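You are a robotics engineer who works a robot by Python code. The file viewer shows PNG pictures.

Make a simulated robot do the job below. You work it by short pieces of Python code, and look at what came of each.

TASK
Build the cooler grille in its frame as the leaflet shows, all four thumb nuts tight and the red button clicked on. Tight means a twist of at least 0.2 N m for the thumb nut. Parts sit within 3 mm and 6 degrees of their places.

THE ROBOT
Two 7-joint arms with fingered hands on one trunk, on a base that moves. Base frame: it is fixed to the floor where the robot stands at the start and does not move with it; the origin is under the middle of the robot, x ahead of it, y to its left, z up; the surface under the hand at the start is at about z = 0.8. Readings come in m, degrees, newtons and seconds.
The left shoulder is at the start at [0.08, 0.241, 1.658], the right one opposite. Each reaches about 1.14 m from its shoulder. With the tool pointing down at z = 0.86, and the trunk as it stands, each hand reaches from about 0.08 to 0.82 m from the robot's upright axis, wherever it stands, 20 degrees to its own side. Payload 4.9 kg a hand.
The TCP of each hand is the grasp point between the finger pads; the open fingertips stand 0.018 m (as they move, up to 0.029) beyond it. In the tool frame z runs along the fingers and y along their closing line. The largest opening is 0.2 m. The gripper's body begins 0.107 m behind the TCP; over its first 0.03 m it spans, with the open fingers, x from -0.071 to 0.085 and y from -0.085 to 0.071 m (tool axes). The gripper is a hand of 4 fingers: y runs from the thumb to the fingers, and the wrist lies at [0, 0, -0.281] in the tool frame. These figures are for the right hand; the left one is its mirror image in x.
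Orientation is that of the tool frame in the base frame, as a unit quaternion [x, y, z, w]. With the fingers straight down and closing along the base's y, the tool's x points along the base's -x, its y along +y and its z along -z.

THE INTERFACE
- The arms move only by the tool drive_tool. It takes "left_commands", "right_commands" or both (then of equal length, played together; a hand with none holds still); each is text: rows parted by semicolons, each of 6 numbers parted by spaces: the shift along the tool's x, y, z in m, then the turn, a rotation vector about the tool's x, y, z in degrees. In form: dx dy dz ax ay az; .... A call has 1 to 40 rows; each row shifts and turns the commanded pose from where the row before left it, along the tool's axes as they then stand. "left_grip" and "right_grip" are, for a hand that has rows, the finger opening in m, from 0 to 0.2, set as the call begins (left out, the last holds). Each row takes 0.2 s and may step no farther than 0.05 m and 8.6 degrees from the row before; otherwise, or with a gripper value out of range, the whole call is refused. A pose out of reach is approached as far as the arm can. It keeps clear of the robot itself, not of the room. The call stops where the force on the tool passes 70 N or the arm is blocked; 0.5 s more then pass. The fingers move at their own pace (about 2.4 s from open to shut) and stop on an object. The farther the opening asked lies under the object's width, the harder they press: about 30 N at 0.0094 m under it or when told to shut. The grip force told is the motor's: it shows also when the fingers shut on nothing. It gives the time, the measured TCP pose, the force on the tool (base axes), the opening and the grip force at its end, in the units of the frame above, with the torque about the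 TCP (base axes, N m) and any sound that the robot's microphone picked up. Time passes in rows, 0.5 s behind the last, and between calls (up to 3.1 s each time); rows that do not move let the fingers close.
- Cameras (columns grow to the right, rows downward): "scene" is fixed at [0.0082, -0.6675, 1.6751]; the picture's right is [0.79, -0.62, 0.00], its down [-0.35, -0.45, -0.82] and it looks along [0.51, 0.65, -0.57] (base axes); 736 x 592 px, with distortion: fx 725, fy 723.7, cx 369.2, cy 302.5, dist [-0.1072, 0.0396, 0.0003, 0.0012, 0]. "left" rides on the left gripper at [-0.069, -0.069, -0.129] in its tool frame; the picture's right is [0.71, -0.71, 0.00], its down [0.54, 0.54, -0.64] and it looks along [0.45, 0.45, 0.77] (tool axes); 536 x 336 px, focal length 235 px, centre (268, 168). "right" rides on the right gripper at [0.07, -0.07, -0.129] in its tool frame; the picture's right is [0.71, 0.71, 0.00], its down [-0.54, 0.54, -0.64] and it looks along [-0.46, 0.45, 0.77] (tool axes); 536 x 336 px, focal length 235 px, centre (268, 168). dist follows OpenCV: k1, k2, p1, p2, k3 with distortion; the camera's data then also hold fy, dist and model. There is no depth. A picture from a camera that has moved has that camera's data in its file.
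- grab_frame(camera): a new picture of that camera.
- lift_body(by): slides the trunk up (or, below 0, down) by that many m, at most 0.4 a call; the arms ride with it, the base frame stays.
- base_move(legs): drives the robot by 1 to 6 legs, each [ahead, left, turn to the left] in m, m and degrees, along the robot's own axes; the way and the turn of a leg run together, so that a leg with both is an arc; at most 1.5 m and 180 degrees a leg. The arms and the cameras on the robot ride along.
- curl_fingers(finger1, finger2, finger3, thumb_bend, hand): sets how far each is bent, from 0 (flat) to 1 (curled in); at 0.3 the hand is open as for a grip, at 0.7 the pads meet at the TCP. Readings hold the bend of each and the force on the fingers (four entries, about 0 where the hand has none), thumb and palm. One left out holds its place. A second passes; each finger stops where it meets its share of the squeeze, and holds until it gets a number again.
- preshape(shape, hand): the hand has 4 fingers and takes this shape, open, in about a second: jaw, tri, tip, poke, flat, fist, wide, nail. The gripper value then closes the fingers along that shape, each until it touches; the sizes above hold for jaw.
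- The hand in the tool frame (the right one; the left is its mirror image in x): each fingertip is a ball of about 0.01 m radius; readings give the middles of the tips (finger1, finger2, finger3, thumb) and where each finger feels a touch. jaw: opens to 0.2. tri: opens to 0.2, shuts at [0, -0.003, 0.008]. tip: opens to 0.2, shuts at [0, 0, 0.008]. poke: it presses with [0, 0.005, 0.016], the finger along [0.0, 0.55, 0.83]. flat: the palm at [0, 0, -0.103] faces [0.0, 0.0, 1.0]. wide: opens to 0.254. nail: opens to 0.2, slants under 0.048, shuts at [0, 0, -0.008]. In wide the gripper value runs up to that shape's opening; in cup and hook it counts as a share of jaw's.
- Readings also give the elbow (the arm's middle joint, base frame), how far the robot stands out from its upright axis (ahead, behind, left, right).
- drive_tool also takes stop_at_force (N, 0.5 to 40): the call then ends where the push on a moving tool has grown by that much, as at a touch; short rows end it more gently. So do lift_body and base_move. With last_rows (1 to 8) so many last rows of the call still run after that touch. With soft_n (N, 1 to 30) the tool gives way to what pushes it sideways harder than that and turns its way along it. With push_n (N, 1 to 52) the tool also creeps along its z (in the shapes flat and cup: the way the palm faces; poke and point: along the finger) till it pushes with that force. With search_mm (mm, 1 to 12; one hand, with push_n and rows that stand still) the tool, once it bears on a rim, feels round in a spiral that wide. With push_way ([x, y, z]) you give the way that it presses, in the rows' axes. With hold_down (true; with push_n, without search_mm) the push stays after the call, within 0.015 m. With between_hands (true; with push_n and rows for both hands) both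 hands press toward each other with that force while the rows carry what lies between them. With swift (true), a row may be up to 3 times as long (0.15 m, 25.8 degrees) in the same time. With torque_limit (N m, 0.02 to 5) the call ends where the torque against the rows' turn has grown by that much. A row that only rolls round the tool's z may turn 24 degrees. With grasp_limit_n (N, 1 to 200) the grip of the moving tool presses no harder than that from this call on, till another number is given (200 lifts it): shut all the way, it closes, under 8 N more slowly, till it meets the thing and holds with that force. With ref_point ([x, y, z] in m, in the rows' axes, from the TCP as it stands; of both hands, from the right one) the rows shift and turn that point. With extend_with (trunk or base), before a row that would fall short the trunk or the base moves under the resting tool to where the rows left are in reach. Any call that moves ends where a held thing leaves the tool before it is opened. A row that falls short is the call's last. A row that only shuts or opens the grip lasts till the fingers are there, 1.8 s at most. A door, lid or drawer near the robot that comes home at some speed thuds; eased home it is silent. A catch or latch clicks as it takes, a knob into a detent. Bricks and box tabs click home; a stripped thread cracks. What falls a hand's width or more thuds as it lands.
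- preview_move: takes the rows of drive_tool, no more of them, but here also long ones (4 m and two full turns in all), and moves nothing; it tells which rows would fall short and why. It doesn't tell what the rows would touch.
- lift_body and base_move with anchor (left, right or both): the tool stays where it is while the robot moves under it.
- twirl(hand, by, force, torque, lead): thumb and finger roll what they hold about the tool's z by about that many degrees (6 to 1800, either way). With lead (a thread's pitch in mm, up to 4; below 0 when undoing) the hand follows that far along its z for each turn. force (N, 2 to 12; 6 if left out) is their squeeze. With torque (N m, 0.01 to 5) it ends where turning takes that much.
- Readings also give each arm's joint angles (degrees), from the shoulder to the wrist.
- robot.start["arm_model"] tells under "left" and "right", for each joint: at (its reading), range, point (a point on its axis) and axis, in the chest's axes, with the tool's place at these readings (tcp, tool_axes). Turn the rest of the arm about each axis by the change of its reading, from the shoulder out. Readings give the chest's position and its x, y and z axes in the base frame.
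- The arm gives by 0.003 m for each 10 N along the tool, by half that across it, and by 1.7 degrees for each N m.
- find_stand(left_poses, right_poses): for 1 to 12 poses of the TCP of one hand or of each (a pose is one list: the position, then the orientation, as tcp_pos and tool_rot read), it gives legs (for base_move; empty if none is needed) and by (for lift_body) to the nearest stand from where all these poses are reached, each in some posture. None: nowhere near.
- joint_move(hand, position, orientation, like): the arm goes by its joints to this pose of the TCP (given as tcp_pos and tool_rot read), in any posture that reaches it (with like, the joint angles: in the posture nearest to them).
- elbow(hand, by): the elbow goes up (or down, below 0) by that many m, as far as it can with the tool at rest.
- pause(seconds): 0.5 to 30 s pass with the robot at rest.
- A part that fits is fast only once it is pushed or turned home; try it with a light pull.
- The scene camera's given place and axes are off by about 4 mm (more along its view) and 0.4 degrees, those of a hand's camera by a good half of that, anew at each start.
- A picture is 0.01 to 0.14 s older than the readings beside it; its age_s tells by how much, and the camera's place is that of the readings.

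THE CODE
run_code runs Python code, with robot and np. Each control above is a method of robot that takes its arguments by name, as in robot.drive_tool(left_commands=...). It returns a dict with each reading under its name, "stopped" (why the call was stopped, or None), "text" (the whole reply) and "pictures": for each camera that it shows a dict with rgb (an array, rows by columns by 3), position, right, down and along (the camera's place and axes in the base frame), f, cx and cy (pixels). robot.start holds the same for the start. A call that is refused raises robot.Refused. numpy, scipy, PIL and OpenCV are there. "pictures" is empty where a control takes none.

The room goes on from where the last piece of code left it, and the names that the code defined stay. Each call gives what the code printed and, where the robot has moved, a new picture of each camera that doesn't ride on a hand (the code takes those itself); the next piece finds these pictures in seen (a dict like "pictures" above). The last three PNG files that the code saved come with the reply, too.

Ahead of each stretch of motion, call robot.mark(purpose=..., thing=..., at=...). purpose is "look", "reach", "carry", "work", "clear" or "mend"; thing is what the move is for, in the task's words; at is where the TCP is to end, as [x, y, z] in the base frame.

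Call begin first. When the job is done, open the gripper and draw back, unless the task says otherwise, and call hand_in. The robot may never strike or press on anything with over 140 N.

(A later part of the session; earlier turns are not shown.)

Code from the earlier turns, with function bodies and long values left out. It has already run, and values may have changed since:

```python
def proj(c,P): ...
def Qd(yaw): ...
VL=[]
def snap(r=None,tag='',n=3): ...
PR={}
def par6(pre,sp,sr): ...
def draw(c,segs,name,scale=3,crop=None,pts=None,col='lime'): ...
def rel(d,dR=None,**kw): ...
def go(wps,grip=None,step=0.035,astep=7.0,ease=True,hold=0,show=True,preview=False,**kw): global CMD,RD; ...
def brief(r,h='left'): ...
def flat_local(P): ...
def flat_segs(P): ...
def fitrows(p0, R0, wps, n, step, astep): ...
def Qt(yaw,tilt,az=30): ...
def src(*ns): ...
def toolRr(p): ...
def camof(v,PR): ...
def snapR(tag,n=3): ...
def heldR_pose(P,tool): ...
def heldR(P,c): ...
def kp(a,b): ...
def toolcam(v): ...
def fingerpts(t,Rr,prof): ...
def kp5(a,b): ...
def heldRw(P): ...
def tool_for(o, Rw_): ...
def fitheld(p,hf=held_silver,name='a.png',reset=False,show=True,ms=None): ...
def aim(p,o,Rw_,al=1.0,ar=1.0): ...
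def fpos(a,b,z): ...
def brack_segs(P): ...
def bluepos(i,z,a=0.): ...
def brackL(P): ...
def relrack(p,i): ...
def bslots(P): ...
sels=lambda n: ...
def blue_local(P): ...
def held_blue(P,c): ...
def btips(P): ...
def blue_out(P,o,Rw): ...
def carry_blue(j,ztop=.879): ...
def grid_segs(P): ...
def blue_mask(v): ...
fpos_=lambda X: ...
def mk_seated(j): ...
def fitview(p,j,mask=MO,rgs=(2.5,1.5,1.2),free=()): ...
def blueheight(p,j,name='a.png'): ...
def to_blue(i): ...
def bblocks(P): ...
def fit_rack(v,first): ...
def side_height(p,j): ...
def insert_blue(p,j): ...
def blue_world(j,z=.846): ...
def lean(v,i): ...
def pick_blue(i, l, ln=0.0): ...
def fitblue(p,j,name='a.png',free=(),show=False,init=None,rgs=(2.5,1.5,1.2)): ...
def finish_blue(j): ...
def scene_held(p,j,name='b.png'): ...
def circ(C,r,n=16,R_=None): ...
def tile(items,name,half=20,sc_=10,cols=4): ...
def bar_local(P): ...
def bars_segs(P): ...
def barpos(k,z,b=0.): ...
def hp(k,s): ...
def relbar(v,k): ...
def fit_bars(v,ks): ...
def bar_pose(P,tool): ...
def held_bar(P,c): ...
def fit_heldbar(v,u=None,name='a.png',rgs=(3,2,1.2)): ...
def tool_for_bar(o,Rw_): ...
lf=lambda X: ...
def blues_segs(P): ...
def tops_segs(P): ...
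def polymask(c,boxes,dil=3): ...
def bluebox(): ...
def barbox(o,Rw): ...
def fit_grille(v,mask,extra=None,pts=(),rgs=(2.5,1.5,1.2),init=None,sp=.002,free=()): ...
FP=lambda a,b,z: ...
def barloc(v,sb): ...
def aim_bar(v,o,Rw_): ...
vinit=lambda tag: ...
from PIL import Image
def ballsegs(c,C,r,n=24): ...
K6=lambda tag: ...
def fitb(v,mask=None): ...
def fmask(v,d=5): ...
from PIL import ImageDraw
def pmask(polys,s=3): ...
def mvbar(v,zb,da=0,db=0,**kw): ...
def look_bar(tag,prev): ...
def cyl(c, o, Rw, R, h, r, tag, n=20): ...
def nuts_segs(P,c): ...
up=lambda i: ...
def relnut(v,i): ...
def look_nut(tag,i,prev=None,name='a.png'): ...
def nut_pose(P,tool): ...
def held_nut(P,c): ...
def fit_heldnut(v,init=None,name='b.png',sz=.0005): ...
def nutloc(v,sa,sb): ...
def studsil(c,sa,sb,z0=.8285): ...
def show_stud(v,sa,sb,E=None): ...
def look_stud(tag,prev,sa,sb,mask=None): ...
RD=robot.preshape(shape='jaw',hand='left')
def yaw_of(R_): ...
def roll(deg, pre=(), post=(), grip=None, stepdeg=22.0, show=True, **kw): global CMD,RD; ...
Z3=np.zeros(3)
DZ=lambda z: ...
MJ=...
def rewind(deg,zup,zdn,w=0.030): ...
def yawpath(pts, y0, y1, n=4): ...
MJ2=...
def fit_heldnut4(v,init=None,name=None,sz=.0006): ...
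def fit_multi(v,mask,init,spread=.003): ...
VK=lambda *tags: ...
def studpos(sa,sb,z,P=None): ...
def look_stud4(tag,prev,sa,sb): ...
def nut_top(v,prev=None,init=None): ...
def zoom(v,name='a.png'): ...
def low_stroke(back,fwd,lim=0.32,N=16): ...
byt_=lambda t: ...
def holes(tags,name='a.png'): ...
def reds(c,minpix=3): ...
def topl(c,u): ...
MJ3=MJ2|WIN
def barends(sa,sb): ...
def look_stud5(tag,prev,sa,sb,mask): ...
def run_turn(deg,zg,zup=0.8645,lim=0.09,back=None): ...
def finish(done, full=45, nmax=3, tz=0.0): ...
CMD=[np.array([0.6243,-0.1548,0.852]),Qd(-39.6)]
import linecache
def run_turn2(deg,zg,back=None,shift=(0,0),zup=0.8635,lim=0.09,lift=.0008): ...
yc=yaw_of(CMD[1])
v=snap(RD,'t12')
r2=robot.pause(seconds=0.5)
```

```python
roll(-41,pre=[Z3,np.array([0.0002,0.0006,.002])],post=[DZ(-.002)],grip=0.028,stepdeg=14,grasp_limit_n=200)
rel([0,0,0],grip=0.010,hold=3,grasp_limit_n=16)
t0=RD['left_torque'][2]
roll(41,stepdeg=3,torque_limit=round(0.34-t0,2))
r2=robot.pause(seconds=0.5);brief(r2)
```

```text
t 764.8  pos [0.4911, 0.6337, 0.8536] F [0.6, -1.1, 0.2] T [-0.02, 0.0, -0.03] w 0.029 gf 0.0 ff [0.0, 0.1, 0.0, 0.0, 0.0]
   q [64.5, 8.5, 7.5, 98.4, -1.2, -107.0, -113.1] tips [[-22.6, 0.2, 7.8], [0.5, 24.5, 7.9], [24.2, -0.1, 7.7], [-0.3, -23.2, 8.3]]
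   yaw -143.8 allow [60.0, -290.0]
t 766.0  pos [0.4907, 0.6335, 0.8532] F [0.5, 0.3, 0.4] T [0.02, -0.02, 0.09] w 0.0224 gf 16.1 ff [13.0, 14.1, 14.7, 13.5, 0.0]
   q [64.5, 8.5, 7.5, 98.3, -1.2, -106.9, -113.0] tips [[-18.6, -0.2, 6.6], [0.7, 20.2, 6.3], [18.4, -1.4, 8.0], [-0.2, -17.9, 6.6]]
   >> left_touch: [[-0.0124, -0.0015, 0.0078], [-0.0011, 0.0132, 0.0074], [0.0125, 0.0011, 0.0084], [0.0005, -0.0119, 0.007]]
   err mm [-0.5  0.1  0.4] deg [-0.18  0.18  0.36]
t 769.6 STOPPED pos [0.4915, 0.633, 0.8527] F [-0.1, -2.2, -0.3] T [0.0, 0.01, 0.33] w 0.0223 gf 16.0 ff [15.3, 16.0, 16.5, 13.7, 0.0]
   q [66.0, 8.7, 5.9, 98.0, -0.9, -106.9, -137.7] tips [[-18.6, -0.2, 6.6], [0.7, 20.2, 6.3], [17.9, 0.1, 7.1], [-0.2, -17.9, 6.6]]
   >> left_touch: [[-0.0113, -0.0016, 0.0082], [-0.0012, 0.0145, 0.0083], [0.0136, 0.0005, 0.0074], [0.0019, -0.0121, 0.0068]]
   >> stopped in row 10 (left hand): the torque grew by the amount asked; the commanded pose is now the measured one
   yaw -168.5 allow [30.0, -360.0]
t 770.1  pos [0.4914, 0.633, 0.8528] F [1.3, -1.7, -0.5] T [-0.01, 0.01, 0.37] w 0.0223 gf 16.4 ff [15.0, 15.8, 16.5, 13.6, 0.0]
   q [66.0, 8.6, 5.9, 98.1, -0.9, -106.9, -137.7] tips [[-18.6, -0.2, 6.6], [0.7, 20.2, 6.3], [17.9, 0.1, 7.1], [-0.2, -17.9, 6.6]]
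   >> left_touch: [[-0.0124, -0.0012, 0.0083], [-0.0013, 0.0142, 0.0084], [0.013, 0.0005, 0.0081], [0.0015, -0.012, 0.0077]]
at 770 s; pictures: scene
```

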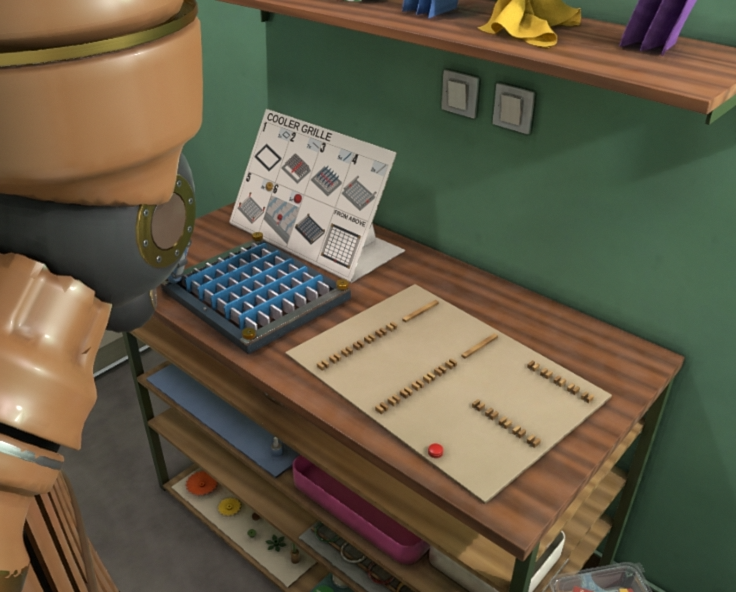

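```python
robot.mark(purpose='clear',thing='thumb nut',at=[0.4914,0.633,0.872])
roll(0,pre=[Z3,DZ(.002),DZ(.005),DZ(.012)],grip=0.030,grasp_limit_n=200)
v=snap(RD,'t13',n=4)
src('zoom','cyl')
I=Image.new('RGB',(1500,1000))
for i,t in enumerate(['t1','t2','s1','s2','r1','r2']):
    p=byt_(t);c=camof(p,PR);uv=np.ravel(proj(c,np.array([[PR['bt_x'],PR['bt_y'],0.813]])))[:2]
    im=np.clip(np.asarray(p.get('rgbf',p['rgb'])),0,255).astype(np.uint8)
    u,w=int(uv[0]),int(uv[1]);I.paste(Image.fromarray(im).crop((u-22,w-22,u+22,w+22)).resize((495,495),Image.BICUBIC),(500*(i%3),500*(i//3)))
I.save('a.png')
Image.fromarray(v['rgb']).resize((1608,1008),Image.BICUBIC).save('b.png')
```

```text
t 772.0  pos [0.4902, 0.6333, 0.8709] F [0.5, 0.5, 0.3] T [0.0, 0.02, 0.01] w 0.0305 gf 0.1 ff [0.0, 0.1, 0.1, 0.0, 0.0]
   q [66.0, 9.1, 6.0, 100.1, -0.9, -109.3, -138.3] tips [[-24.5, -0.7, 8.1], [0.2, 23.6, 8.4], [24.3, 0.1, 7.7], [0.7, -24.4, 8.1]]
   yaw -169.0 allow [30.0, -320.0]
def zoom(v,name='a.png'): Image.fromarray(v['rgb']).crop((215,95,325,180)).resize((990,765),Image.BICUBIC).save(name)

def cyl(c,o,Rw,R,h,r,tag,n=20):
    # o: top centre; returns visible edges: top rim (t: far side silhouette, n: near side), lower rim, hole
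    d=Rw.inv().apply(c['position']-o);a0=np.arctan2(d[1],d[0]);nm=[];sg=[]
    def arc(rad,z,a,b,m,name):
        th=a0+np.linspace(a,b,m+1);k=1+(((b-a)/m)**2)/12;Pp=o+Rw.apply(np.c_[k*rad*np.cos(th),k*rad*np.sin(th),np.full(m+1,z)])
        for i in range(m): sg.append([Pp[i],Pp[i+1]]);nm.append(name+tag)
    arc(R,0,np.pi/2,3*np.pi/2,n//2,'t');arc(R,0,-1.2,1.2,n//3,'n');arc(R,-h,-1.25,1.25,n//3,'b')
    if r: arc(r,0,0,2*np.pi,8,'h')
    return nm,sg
at 772 s; pictures: scene, a.png, b.png
```

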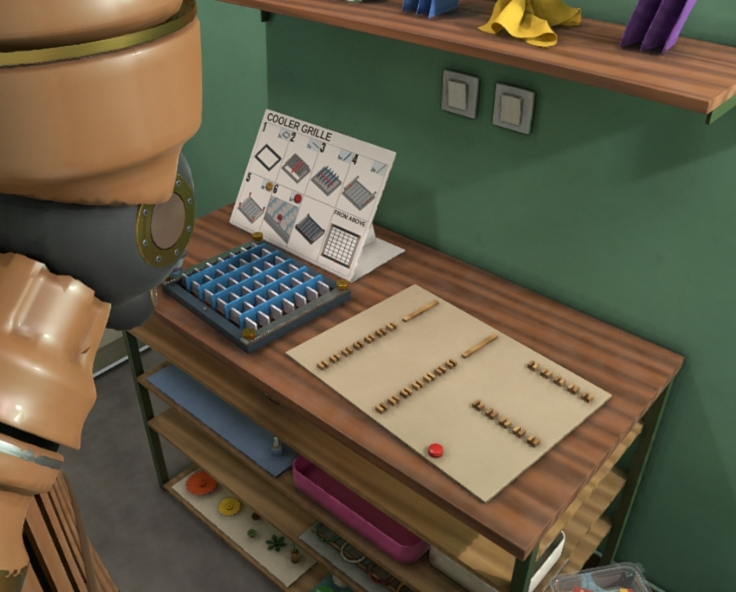

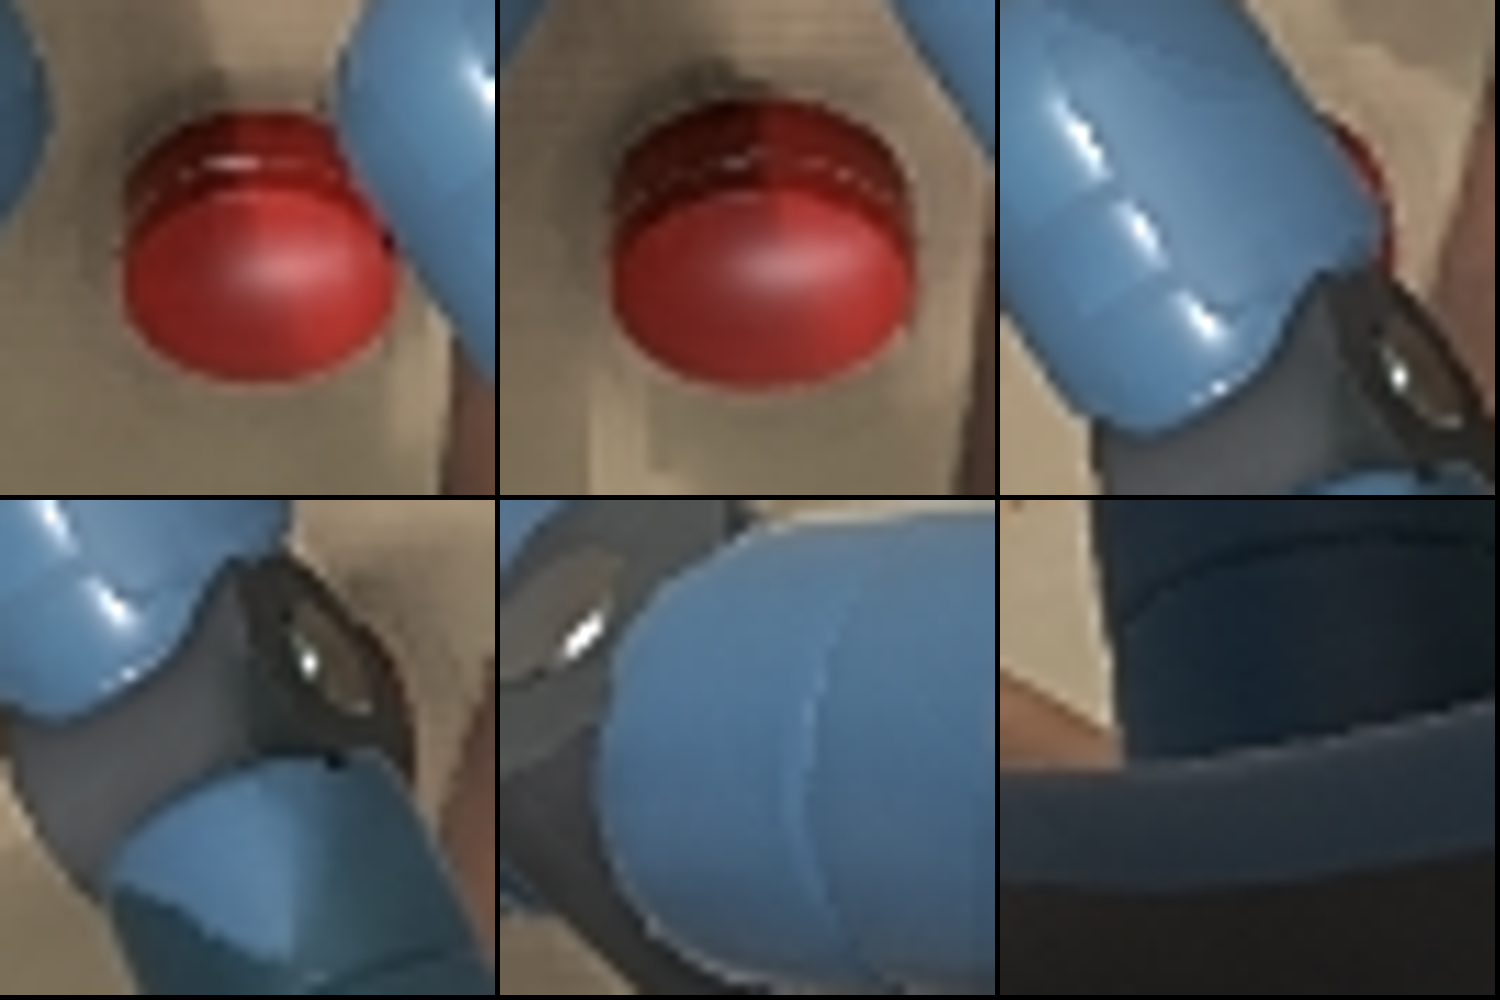

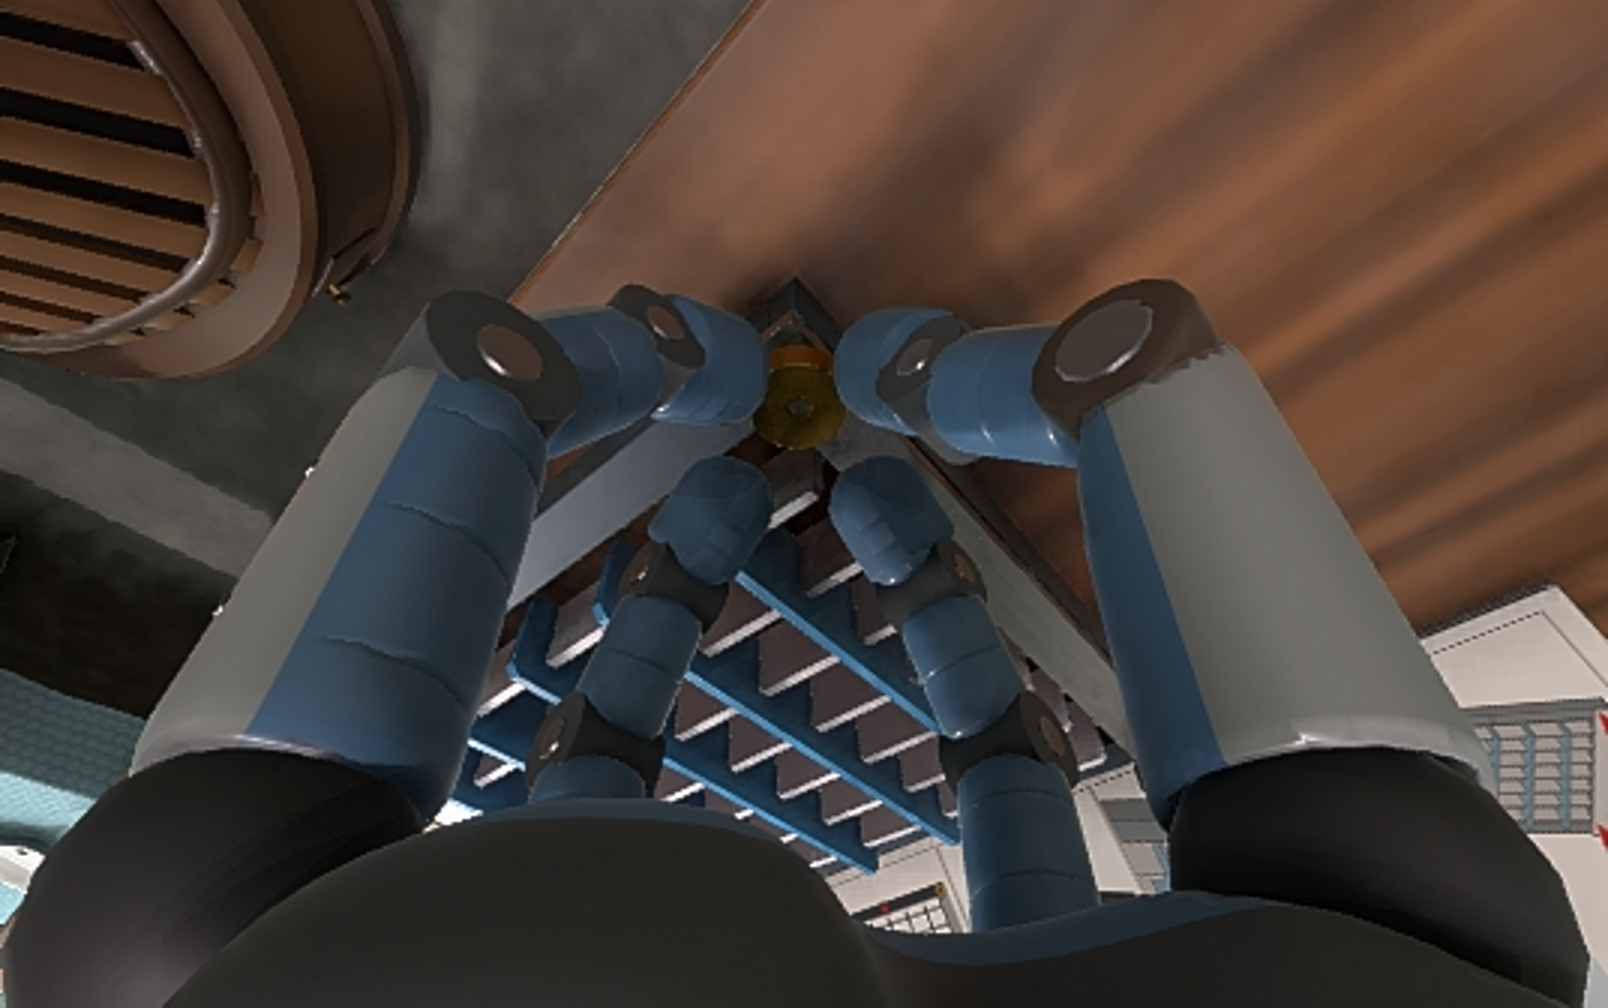

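```python
ks=sorted([k for k in linecache.cache if k.startswith('code')],key=lambda k:int(k[4:]))
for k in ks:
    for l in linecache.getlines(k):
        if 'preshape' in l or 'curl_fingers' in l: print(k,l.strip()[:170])
seen_=None
for p in VL:
    r=p.get('rd')
    if r and 'left_fingertips' in r:
        t=np.array(r['left_fingertips'])*1e3
        if p['tag'][0] in 'mnopq': print(p['tag'],r['time_s'],r['left_tcp_pos'],r['left_width'],r['left_grip_force'],t.round(0).astype(int).tolist(),r.get('left_touch'))
```

```text
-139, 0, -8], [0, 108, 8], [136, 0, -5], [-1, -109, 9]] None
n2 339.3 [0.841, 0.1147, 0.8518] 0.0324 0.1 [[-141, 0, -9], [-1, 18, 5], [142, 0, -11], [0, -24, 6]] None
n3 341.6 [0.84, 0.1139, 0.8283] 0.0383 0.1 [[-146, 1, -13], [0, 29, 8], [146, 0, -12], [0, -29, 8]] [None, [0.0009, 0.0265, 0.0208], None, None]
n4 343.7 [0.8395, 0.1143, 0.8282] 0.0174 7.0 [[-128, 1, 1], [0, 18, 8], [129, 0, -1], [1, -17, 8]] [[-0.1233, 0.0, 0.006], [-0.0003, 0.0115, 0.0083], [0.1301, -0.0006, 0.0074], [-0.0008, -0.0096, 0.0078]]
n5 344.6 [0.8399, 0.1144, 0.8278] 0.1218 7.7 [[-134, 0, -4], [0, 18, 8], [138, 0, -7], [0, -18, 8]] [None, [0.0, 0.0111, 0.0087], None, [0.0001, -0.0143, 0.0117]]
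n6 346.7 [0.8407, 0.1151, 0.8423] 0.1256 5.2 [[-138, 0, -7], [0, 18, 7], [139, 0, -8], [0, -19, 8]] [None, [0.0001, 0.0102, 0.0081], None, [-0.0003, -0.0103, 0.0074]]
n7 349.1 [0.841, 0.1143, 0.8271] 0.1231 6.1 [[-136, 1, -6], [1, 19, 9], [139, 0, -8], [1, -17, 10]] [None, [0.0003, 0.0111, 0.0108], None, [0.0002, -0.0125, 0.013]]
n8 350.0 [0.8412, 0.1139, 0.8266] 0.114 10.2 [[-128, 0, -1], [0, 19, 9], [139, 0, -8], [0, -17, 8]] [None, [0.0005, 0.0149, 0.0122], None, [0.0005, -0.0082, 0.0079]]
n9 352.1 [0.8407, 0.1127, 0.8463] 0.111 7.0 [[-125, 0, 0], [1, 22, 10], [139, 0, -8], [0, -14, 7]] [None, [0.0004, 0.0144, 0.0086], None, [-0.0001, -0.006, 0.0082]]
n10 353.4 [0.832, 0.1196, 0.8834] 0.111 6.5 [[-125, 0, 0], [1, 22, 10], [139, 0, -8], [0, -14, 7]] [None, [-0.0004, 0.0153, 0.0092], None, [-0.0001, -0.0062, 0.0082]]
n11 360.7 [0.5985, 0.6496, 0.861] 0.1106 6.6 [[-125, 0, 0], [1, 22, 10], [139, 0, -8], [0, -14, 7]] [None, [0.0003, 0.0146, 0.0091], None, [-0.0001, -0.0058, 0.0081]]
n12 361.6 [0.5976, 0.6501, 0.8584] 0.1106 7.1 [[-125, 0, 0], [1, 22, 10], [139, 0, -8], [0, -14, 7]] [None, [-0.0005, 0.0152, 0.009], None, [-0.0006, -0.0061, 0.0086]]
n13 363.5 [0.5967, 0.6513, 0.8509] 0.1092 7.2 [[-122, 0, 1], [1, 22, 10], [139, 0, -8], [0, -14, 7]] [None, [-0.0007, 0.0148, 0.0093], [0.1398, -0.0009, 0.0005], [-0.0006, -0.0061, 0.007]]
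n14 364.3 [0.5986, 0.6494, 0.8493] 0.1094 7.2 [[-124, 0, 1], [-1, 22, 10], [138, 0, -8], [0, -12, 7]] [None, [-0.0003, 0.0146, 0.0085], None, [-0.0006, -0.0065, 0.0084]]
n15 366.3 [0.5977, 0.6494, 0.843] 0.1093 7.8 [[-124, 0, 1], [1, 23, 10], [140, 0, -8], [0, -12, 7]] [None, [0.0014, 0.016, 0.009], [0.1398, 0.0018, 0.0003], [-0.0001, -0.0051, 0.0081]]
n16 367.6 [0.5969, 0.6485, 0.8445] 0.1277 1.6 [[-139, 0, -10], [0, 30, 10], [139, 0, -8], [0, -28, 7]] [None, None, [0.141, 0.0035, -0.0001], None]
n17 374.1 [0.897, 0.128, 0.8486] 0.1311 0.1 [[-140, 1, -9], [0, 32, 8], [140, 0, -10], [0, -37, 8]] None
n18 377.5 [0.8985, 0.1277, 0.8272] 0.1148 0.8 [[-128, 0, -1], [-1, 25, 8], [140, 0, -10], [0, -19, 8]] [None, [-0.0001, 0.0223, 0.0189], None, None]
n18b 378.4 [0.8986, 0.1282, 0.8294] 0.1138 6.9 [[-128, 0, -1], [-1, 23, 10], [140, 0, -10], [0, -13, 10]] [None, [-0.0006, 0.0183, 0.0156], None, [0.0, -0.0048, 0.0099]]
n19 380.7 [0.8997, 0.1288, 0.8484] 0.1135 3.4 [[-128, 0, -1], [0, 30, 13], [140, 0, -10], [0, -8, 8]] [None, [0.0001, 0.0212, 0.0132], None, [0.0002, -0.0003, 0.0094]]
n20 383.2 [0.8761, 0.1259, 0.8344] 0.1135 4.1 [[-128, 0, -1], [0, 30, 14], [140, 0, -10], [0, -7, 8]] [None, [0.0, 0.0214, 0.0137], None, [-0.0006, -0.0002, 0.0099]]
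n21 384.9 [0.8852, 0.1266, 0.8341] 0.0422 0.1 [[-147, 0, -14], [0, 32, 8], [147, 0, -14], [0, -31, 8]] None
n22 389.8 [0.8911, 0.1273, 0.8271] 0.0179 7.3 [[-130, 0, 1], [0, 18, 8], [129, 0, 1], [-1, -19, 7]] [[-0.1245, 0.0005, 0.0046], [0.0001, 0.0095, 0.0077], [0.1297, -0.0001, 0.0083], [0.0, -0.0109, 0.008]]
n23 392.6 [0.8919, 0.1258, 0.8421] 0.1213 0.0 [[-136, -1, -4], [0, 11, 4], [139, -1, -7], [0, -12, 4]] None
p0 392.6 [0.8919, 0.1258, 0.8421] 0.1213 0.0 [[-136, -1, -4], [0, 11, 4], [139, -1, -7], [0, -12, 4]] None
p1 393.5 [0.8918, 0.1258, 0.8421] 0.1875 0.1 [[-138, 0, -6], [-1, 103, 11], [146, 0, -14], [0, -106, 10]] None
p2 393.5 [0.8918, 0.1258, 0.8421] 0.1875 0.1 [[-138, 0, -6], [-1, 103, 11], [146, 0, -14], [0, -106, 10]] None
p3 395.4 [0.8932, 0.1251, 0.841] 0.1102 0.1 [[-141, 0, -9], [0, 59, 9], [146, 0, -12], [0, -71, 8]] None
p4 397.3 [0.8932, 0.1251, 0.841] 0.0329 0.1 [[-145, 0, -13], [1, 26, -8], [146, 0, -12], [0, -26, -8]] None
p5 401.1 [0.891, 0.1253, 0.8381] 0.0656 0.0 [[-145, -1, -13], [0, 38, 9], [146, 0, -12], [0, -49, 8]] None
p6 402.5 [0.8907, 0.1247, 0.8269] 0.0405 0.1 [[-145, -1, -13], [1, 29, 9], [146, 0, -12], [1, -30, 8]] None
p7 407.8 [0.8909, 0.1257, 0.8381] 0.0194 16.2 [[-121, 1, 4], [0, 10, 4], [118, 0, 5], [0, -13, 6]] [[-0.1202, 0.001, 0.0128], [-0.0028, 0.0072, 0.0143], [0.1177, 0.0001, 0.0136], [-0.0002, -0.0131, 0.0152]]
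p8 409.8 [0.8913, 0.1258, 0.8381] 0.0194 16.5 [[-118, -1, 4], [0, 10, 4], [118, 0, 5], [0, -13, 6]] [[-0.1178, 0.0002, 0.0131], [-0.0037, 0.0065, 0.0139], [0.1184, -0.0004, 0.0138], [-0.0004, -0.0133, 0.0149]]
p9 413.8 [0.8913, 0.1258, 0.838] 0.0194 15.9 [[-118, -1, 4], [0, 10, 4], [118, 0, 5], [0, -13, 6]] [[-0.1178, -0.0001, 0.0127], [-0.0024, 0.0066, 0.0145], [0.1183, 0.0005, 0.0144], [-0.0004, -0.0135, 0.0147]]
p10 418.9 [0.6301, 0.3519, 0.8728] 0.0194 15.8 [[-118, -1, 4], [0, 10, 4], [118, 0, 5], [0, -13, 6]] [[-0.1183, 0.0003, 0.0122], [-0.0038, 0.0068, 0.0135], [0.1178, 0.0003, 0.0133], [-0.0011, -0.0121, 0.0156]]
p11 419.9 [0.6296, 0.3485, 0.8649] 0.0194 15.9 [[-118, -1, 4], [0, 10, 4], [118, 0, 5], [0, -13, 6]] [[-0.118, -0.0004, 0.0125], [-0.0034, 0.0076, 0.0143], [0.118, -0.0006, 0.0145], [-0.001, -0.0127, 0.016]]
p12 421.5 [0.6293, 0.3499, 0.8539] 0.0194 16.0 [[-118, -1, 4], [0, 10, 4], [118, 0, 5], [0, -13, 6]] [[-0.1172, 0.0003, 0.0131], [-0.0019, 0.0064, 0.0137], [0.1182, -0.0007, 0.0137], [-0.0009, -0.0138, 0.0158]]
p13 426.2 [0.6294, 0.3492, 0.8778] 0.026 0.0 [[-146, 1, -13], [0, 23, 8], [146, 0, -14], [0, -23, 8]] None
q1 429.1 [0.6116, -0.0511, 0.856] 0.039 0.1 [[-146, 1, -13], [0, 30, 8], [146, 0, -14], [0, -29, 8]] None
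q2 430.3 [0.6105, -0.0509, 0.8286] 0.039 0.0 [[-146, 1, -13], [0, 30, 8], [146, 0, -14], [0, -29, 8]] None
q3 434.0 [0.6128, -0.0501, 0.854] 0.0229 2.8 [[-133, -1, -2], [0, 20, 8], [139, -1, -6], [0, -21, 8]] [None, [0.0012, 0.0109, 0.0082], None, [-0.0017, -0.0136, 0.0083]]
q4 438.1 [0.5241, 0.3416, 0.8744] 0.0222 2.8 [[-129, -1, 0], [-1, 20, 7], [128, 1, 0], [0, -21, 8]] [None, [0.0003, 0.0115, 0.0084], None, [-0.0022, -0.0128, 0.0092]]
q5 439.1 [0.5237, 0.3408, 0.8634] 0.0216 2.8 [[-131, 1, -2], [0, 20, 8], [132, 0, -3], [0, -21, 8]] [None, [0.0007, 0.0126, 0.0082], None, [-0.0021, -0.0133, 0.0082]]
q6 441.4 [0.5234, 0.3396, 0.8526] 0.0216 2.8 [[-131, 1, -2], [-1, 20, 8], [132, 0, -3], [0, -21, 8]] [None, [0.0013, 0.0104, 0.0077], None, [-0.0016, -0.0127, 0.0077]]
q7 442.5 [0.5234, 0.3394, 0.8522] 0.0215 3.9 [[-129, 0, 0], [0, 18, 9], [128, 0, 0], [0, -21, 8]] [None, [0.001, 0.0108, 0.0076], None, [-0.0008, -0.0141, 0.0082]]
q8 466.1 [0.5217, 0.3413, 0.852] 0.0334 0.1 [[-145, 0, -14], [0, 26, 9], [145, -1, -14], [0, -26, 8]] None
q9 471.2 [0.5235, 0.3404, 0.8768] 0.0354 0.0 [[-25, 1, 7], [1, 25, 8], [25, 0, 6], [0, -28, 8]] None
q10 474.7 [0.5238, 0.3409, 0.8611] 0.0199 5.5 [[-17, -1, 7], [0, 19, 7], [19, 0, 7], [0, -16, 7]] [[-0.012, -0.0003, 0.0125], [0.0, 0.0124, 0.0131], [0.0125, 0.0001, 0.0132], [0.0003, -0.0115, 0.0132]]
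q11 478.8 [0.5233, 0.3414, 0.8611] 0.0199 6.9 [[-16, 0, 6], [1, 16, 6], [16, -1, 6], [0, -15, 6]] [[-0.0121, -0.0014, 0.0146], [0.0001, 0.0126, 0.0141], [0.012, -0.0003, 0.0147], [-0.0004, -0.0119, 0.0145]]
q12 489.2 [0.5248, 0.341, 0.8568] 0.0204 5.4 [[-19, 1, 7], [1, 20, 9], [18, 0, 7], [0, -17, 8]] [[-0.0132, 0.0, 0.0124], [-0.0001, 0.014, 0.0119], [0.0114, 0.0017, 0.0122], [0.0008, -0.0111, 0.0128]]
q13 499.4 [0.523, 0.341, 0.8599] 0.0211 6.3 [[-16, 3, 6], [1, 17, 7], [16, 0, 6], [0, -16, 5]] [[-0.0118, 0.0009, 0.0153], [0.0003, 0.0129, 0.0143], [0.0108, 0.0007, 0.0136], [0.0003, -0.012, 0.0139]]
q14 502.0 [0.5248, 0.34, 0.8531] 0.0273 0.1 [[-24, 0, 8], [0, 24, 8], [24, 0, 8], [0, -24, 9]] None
at 772 s; pictures: none, as the robot has not moved
```

```python
v=byt_('t13');par6('vt13_',.002,.25);c=camof(v,PR);tt,TR=c['tool']
def ray_tool(u,w):
    d=np.array(c['right'])*(u-c['cx'])/c['f']+np.array(c['down'])*(w-c['cy'])/c['f']+np.array(c['along'])
    return TR.inv().apply(np.array(c['position'])-tt),TR.inv().apply(d)
def hit(u,w,ax,val):
    o,d=ray_tool(u/3,w/3);return ((o+d*(val-o[ax])/d[ax])*1e3).round(1)
for hw in(.010,.012,.014):
    print(hw,'f1 distal',hit(667,318,1,-hw),'f1 mid',hit(510,355,1,-hw),'thumb distal',hit(917,355,0,-hw),'thumb mid',hit(1103,340,0,-hw),'f2 distal',hit(643,573,0,-hw),'f3 distal',hit(962,572,1,-hw))
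print(v['rd']['left_fingertips'])
def capsule(r0,dirv,ang,L=0.03,R=.0105):
    e=np.array(dirv,float);out=[]
    for s in np.linspace(0,L,7): out.append(e*(r0+s*np.sin(np.radians(ang)))+np.array([0,0,.008-s*np.cos(np.radians(ang))]))
    return np.array(out)
im=Image.fromarray(v['rgb']).resize((1608,1008),Image.BICUBIC);D=ImageDraw.Draw(im)
for dv in([1,0,0],[-1,0,0],[0,1,0],[0,-1,0]):
    P=tt+TR.apply(capsule(.0243,dv,50));uv=proj(c,P)
    for p_,q_ in zip(P,np.array(uv)[:,:2]):
        rr=.0105*c['f']/np.linalg.norm(p_-c['position'])*3;x,y=(q_[0]+.5)*3,(q_[1]+.5)*3;D.ellipse((x-rr,y-rr,x+rr,y+rr),outline=(0,255,0))
im.crop((500,230,1100,680)).resize((1200,900),Image.BICUBIC).save('a.png')
```

```text
0.01 f1 distal [-44.1 -10.   -8. ] f1 mid [-62.5 -10.  -46.1] thumb distal [-10.  -39.2 -15.4] thumb mid [-10.  -64.8 -45.2] f2 distal [-10.   41.4 -13.3] f3 distal [ 43.5 -10.  -11.7]
0.012 f1 distal [-44.9 -12.  -12.2] f1 mid [-62.7 -12.  -48.9] thumb distal [-12.  -40.2 -19.4] thumb mid [-12.  -64.9 -48.1] f2 distal [-12.   37.6 -17.3] f3 distal [ 39.6 -12.  -15.8]
0.014 f1 distal [-45.7 -14.  -16.4] f1 mid [-62.8 -14.  -51.8] thumb distal [-14.  -41.2 -23.3] thumb mid [-14. -65. -51.] f2 distal [-14.   33.8 -21.3] f3 distal [ 35.8 -14.  -19.8]
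[[-0.0245, -0.0007, 0.0081], [0.0002, 0.0236, 0.0084], [0.0243, 0.0001, 0.0077], [0.0007, -0.0244, 0.0081]]
at 772 s; pictures: a.png
```

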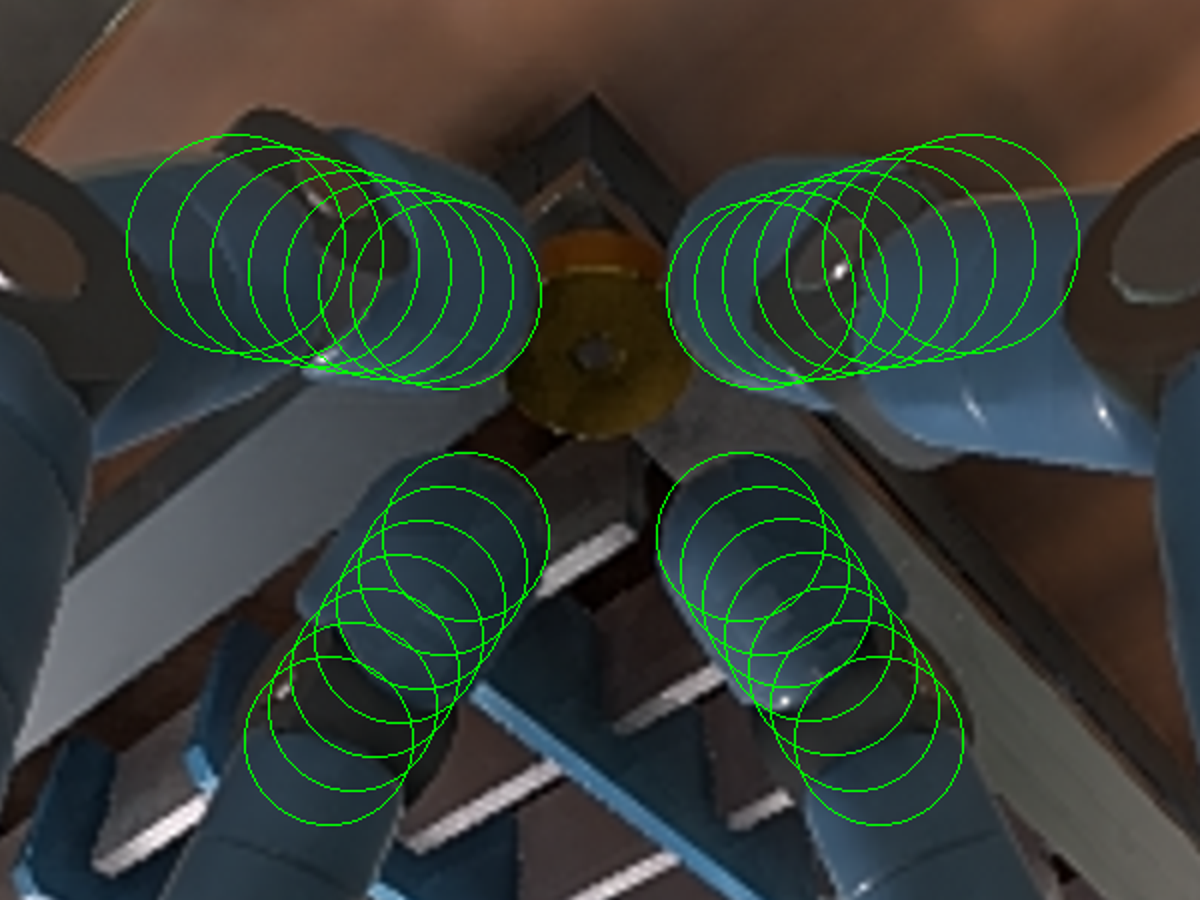

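```python
PG=fpos(-.1258,-.0015,0.8225);print(PG)
robot.mark(purpose='reach',thing='red button',at=[0.6137,-0.0905,0.828])
go([(np.array([0.492,0.61,0.879]),Qd(-160)),(np.array([PG[0]+.001,PG[1]-.002,0.879]),Qd(-129))],grip=0.036,astep=8)
v=snap(RD,'w1',n=6)
E=fit_multi(v,fmask(v,7),[-.002,.002,-.002,.1,.2,-.35],.003)
c=camof(v,PR)
def ring(o,r,n=16):
    th=np.linspace(0,2*np.pi,n+1);P=o+np.c_[r*np.cos(th),r*np.sin(th),0*th];return np.stack([P[:-1],P[1:]],1)
def pegsil(o): return np.concatenate([ring(o,.004),ring(o+[0,0,.006],.003)])
draw(c,np.concatenate([blues_segs(PR)[1],tops_segs(PR)[1],pegsil(PG)]),'a.png',3,(0,0,536,336),E[0][4])
draw(c,pegsil(PG),'b.png',16,(237,90,297,150));Image.fromarray(np.clip(v.get('rgbf',v['rgb']),0,255).astype(np.uint8)).crop((237,90,297,150)).resize((960,960),Image.BICUBIC).save('c.png')
```

```text
[0.50356976 0.48640718 0.8225    ]
t 773.8  pos [0.5027, 0.4845, 0.877] F [-0.6, 0.4, -0.2] T [0.01, -0.01, -0.01] w 0.037 gf 0.1 ff [0.0, 0.0, 0.1, 0.1, 0.0]
   q [56.5, -4.8, 1.7, 117.0, 0.0, -112.0, -84.6] tips [[-28.6, -0.5, 8.3], [-0.7, 27.7, 8.3], [28.0, -0.1, 8.3], [-0.3, -28.1, 7.8]]
   err mm [-1.9  0.1 -2. ] deg [ 0.31 -0.11 -0.33]
 edge w1 blues_segs 1 med|r| px 0.01
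 edge w1 tops_segs 106 med|r| px 0.13
vw1_79_x=0.0007  vw1_79_rx=0.0609  vw1_79_y=0.0001  vw1_79_ry=0.1216  vw1_79_z=-0.0007  vw1_79_rz=-0.1203  vw1_x=-0.0017(0.0005)  vw1_rx=-0.1892(0.1230)  vw1_y=-0.0019(0.0008)  vw1_ry=-0.1871(0.1386)  vw1_z=-0.0021(0.0008)  vw1_rz=-0.5169(0.1372)
at 774 s; pictures: scene, a.png, b.png, c.png
```

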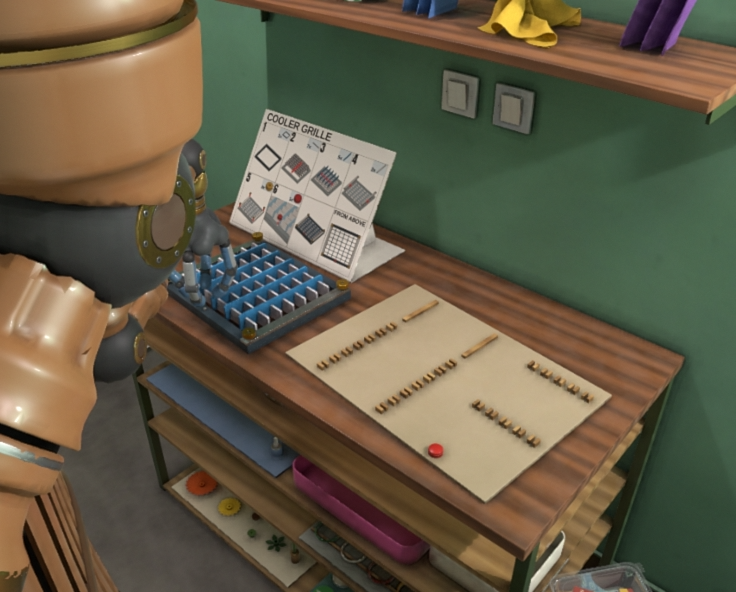

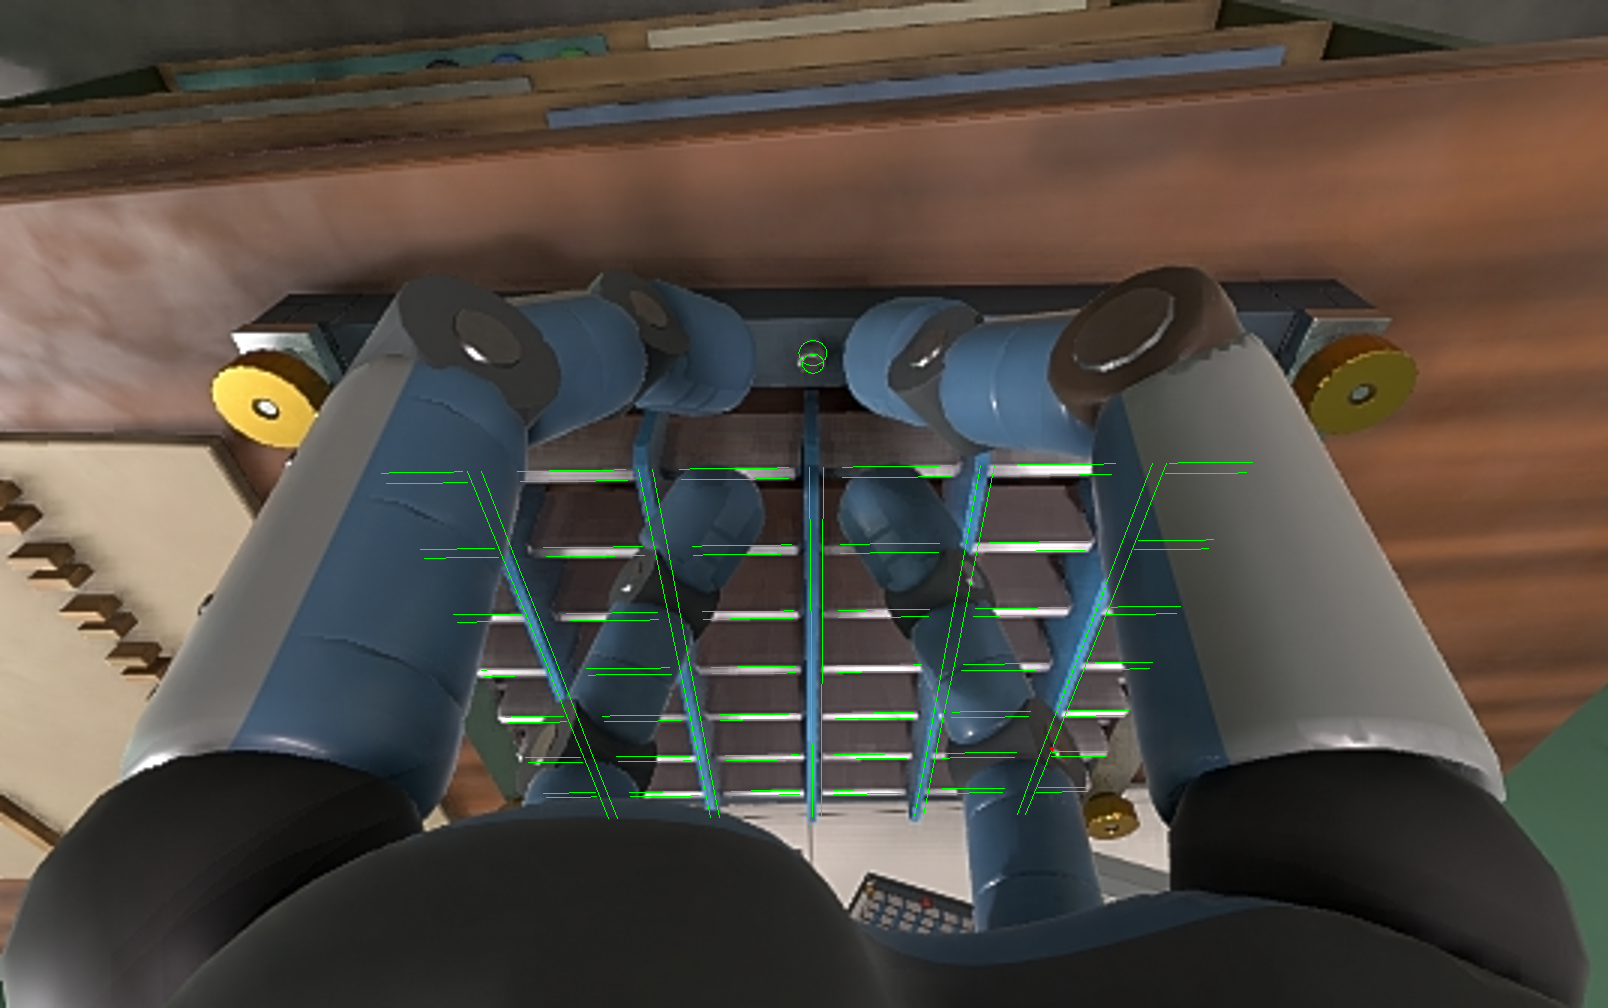

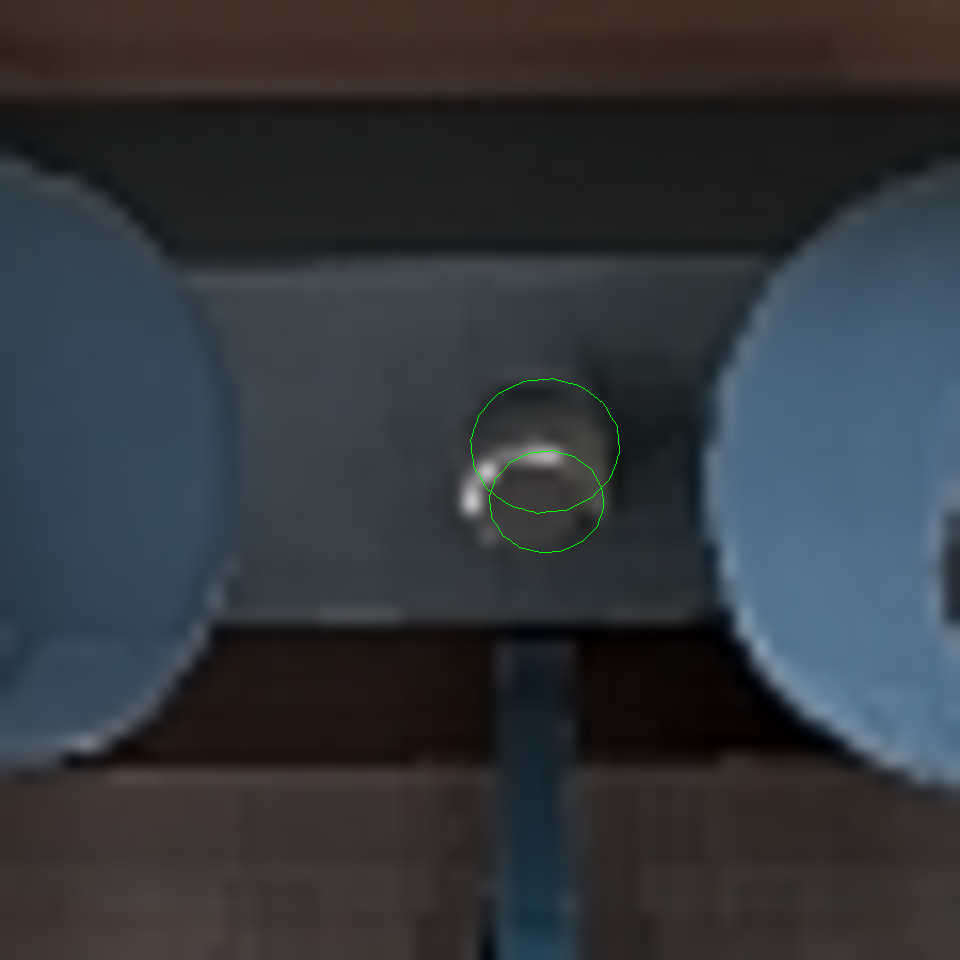

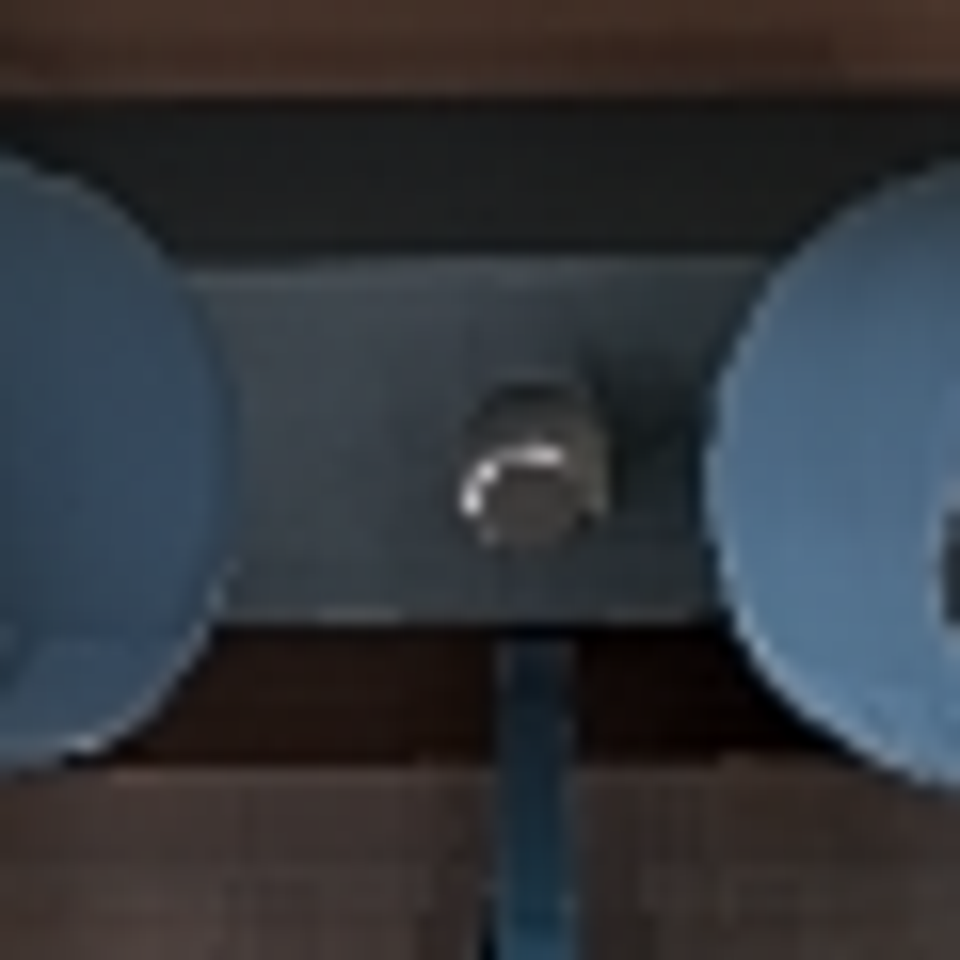

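```python
E=fit_multi(v,MJ2,[-.0017,-.0005,-.002,0,0,-.4],.002)
c=camof(v,PR)
def fab(p):
    d=np.array(p)[:2]-[PR['f_x'],PR['f_y']];y=np.radians(PR['f_yaw']);return np.array([d@[np.cos(y),np.sin(y)],d@[-np.sin(y),np.cos(y)]])
def onplane(c,u,w,z):
    d=np.array(c['right'])*(u-c['cx'])/c['f']+np.array(c['down'])*(w-c['cy'])/c['f']+np.array(c['along']);o=np.array(c['position']);return o+d*(z-o[2])/d[2]
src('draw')
draw(c,np.concatenate([blues_segs(PR)[1],tops_segs(PR)[1],pegsil(PG)]),'a.png',3,(0,0,536,336),E[0][4])
rail=np.array([[fpos(a,-.03,.8225),fpos(a,.03,.8225)] for a in(-.1162,-.1374)]+[[fpos(-.1374,-.03,.8012),fpos(-.1374,.03,.8012)]])
draw(c,np.concatenate([pegsil(PG),rail]),'b.png',16,(237,90,297,150))
```

```text
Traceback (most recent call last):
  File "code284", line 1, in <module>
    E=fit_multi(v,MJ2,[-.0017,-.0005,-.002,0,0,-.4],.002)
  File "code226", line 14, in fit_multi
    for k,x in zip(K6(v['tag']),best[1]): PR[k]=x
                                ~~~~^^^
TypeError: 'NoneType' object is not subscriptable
at 774 s; pictures: none, as the robot has not moved
```

```python
print(type(MJ2),getattr(MJ2,'shape',None),type(MJ3))
I=Image.new('RGB',(1072,672))
for i,m in enumerate([MJ,MJ2,MJ3,fmask(v,7)]): I.paste(Image.fromarray((v['rgb']*(0.3+0.7*m[...,None])).astype(np.uint8)),(536*(i%2),336*(i//2)))
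I.save('a.png')
try: E=fit_grille(v,MJ2,None,init=[-.0017,-.0005,-.002,0,0,-.4],rgs=(3,1.5,1.2))
except Exception as e:
    import traceback;traceback.print_exc()
```

```text
<class 'numpy.ndarray'> (336, 536) <class 'numpy.ndarray'>
Traceback (most recent call last):
  File "code285", line 5, in <module>
    try: E=fit_grille(v,MJ2,None,init=[-.0017,-.0005,-.002,0,0,-.4],rgs=(3,1.5,1.2))
           ~~~~~~~~~~^^^^^^^^^^^^^^^^^^^^^^^^^^^^^^^^^^^^^^^^^^^^^^^^^^^^^^^^^^^^^^^
  File "code156", line 39, in fit_grille
    sd=solve(VK(v['tag'])+list(free),[],[e for e in E if len(e[2])],show=rg==rgs[-1])
  File "code16", line 44, in solve
    s=least_squares(res,(np.array([PR[k] for k in keys])-mu)/sg,diff_step=None,max_nfev=30)
  File "code16", line 42, in res
    r=np.concatenate(out);r=np.sign(r)*np.sqrt(4*np.log1p(r*r/4))
ValueError: need at least one array to concatenate
at 774 s; pictures: a.png
```

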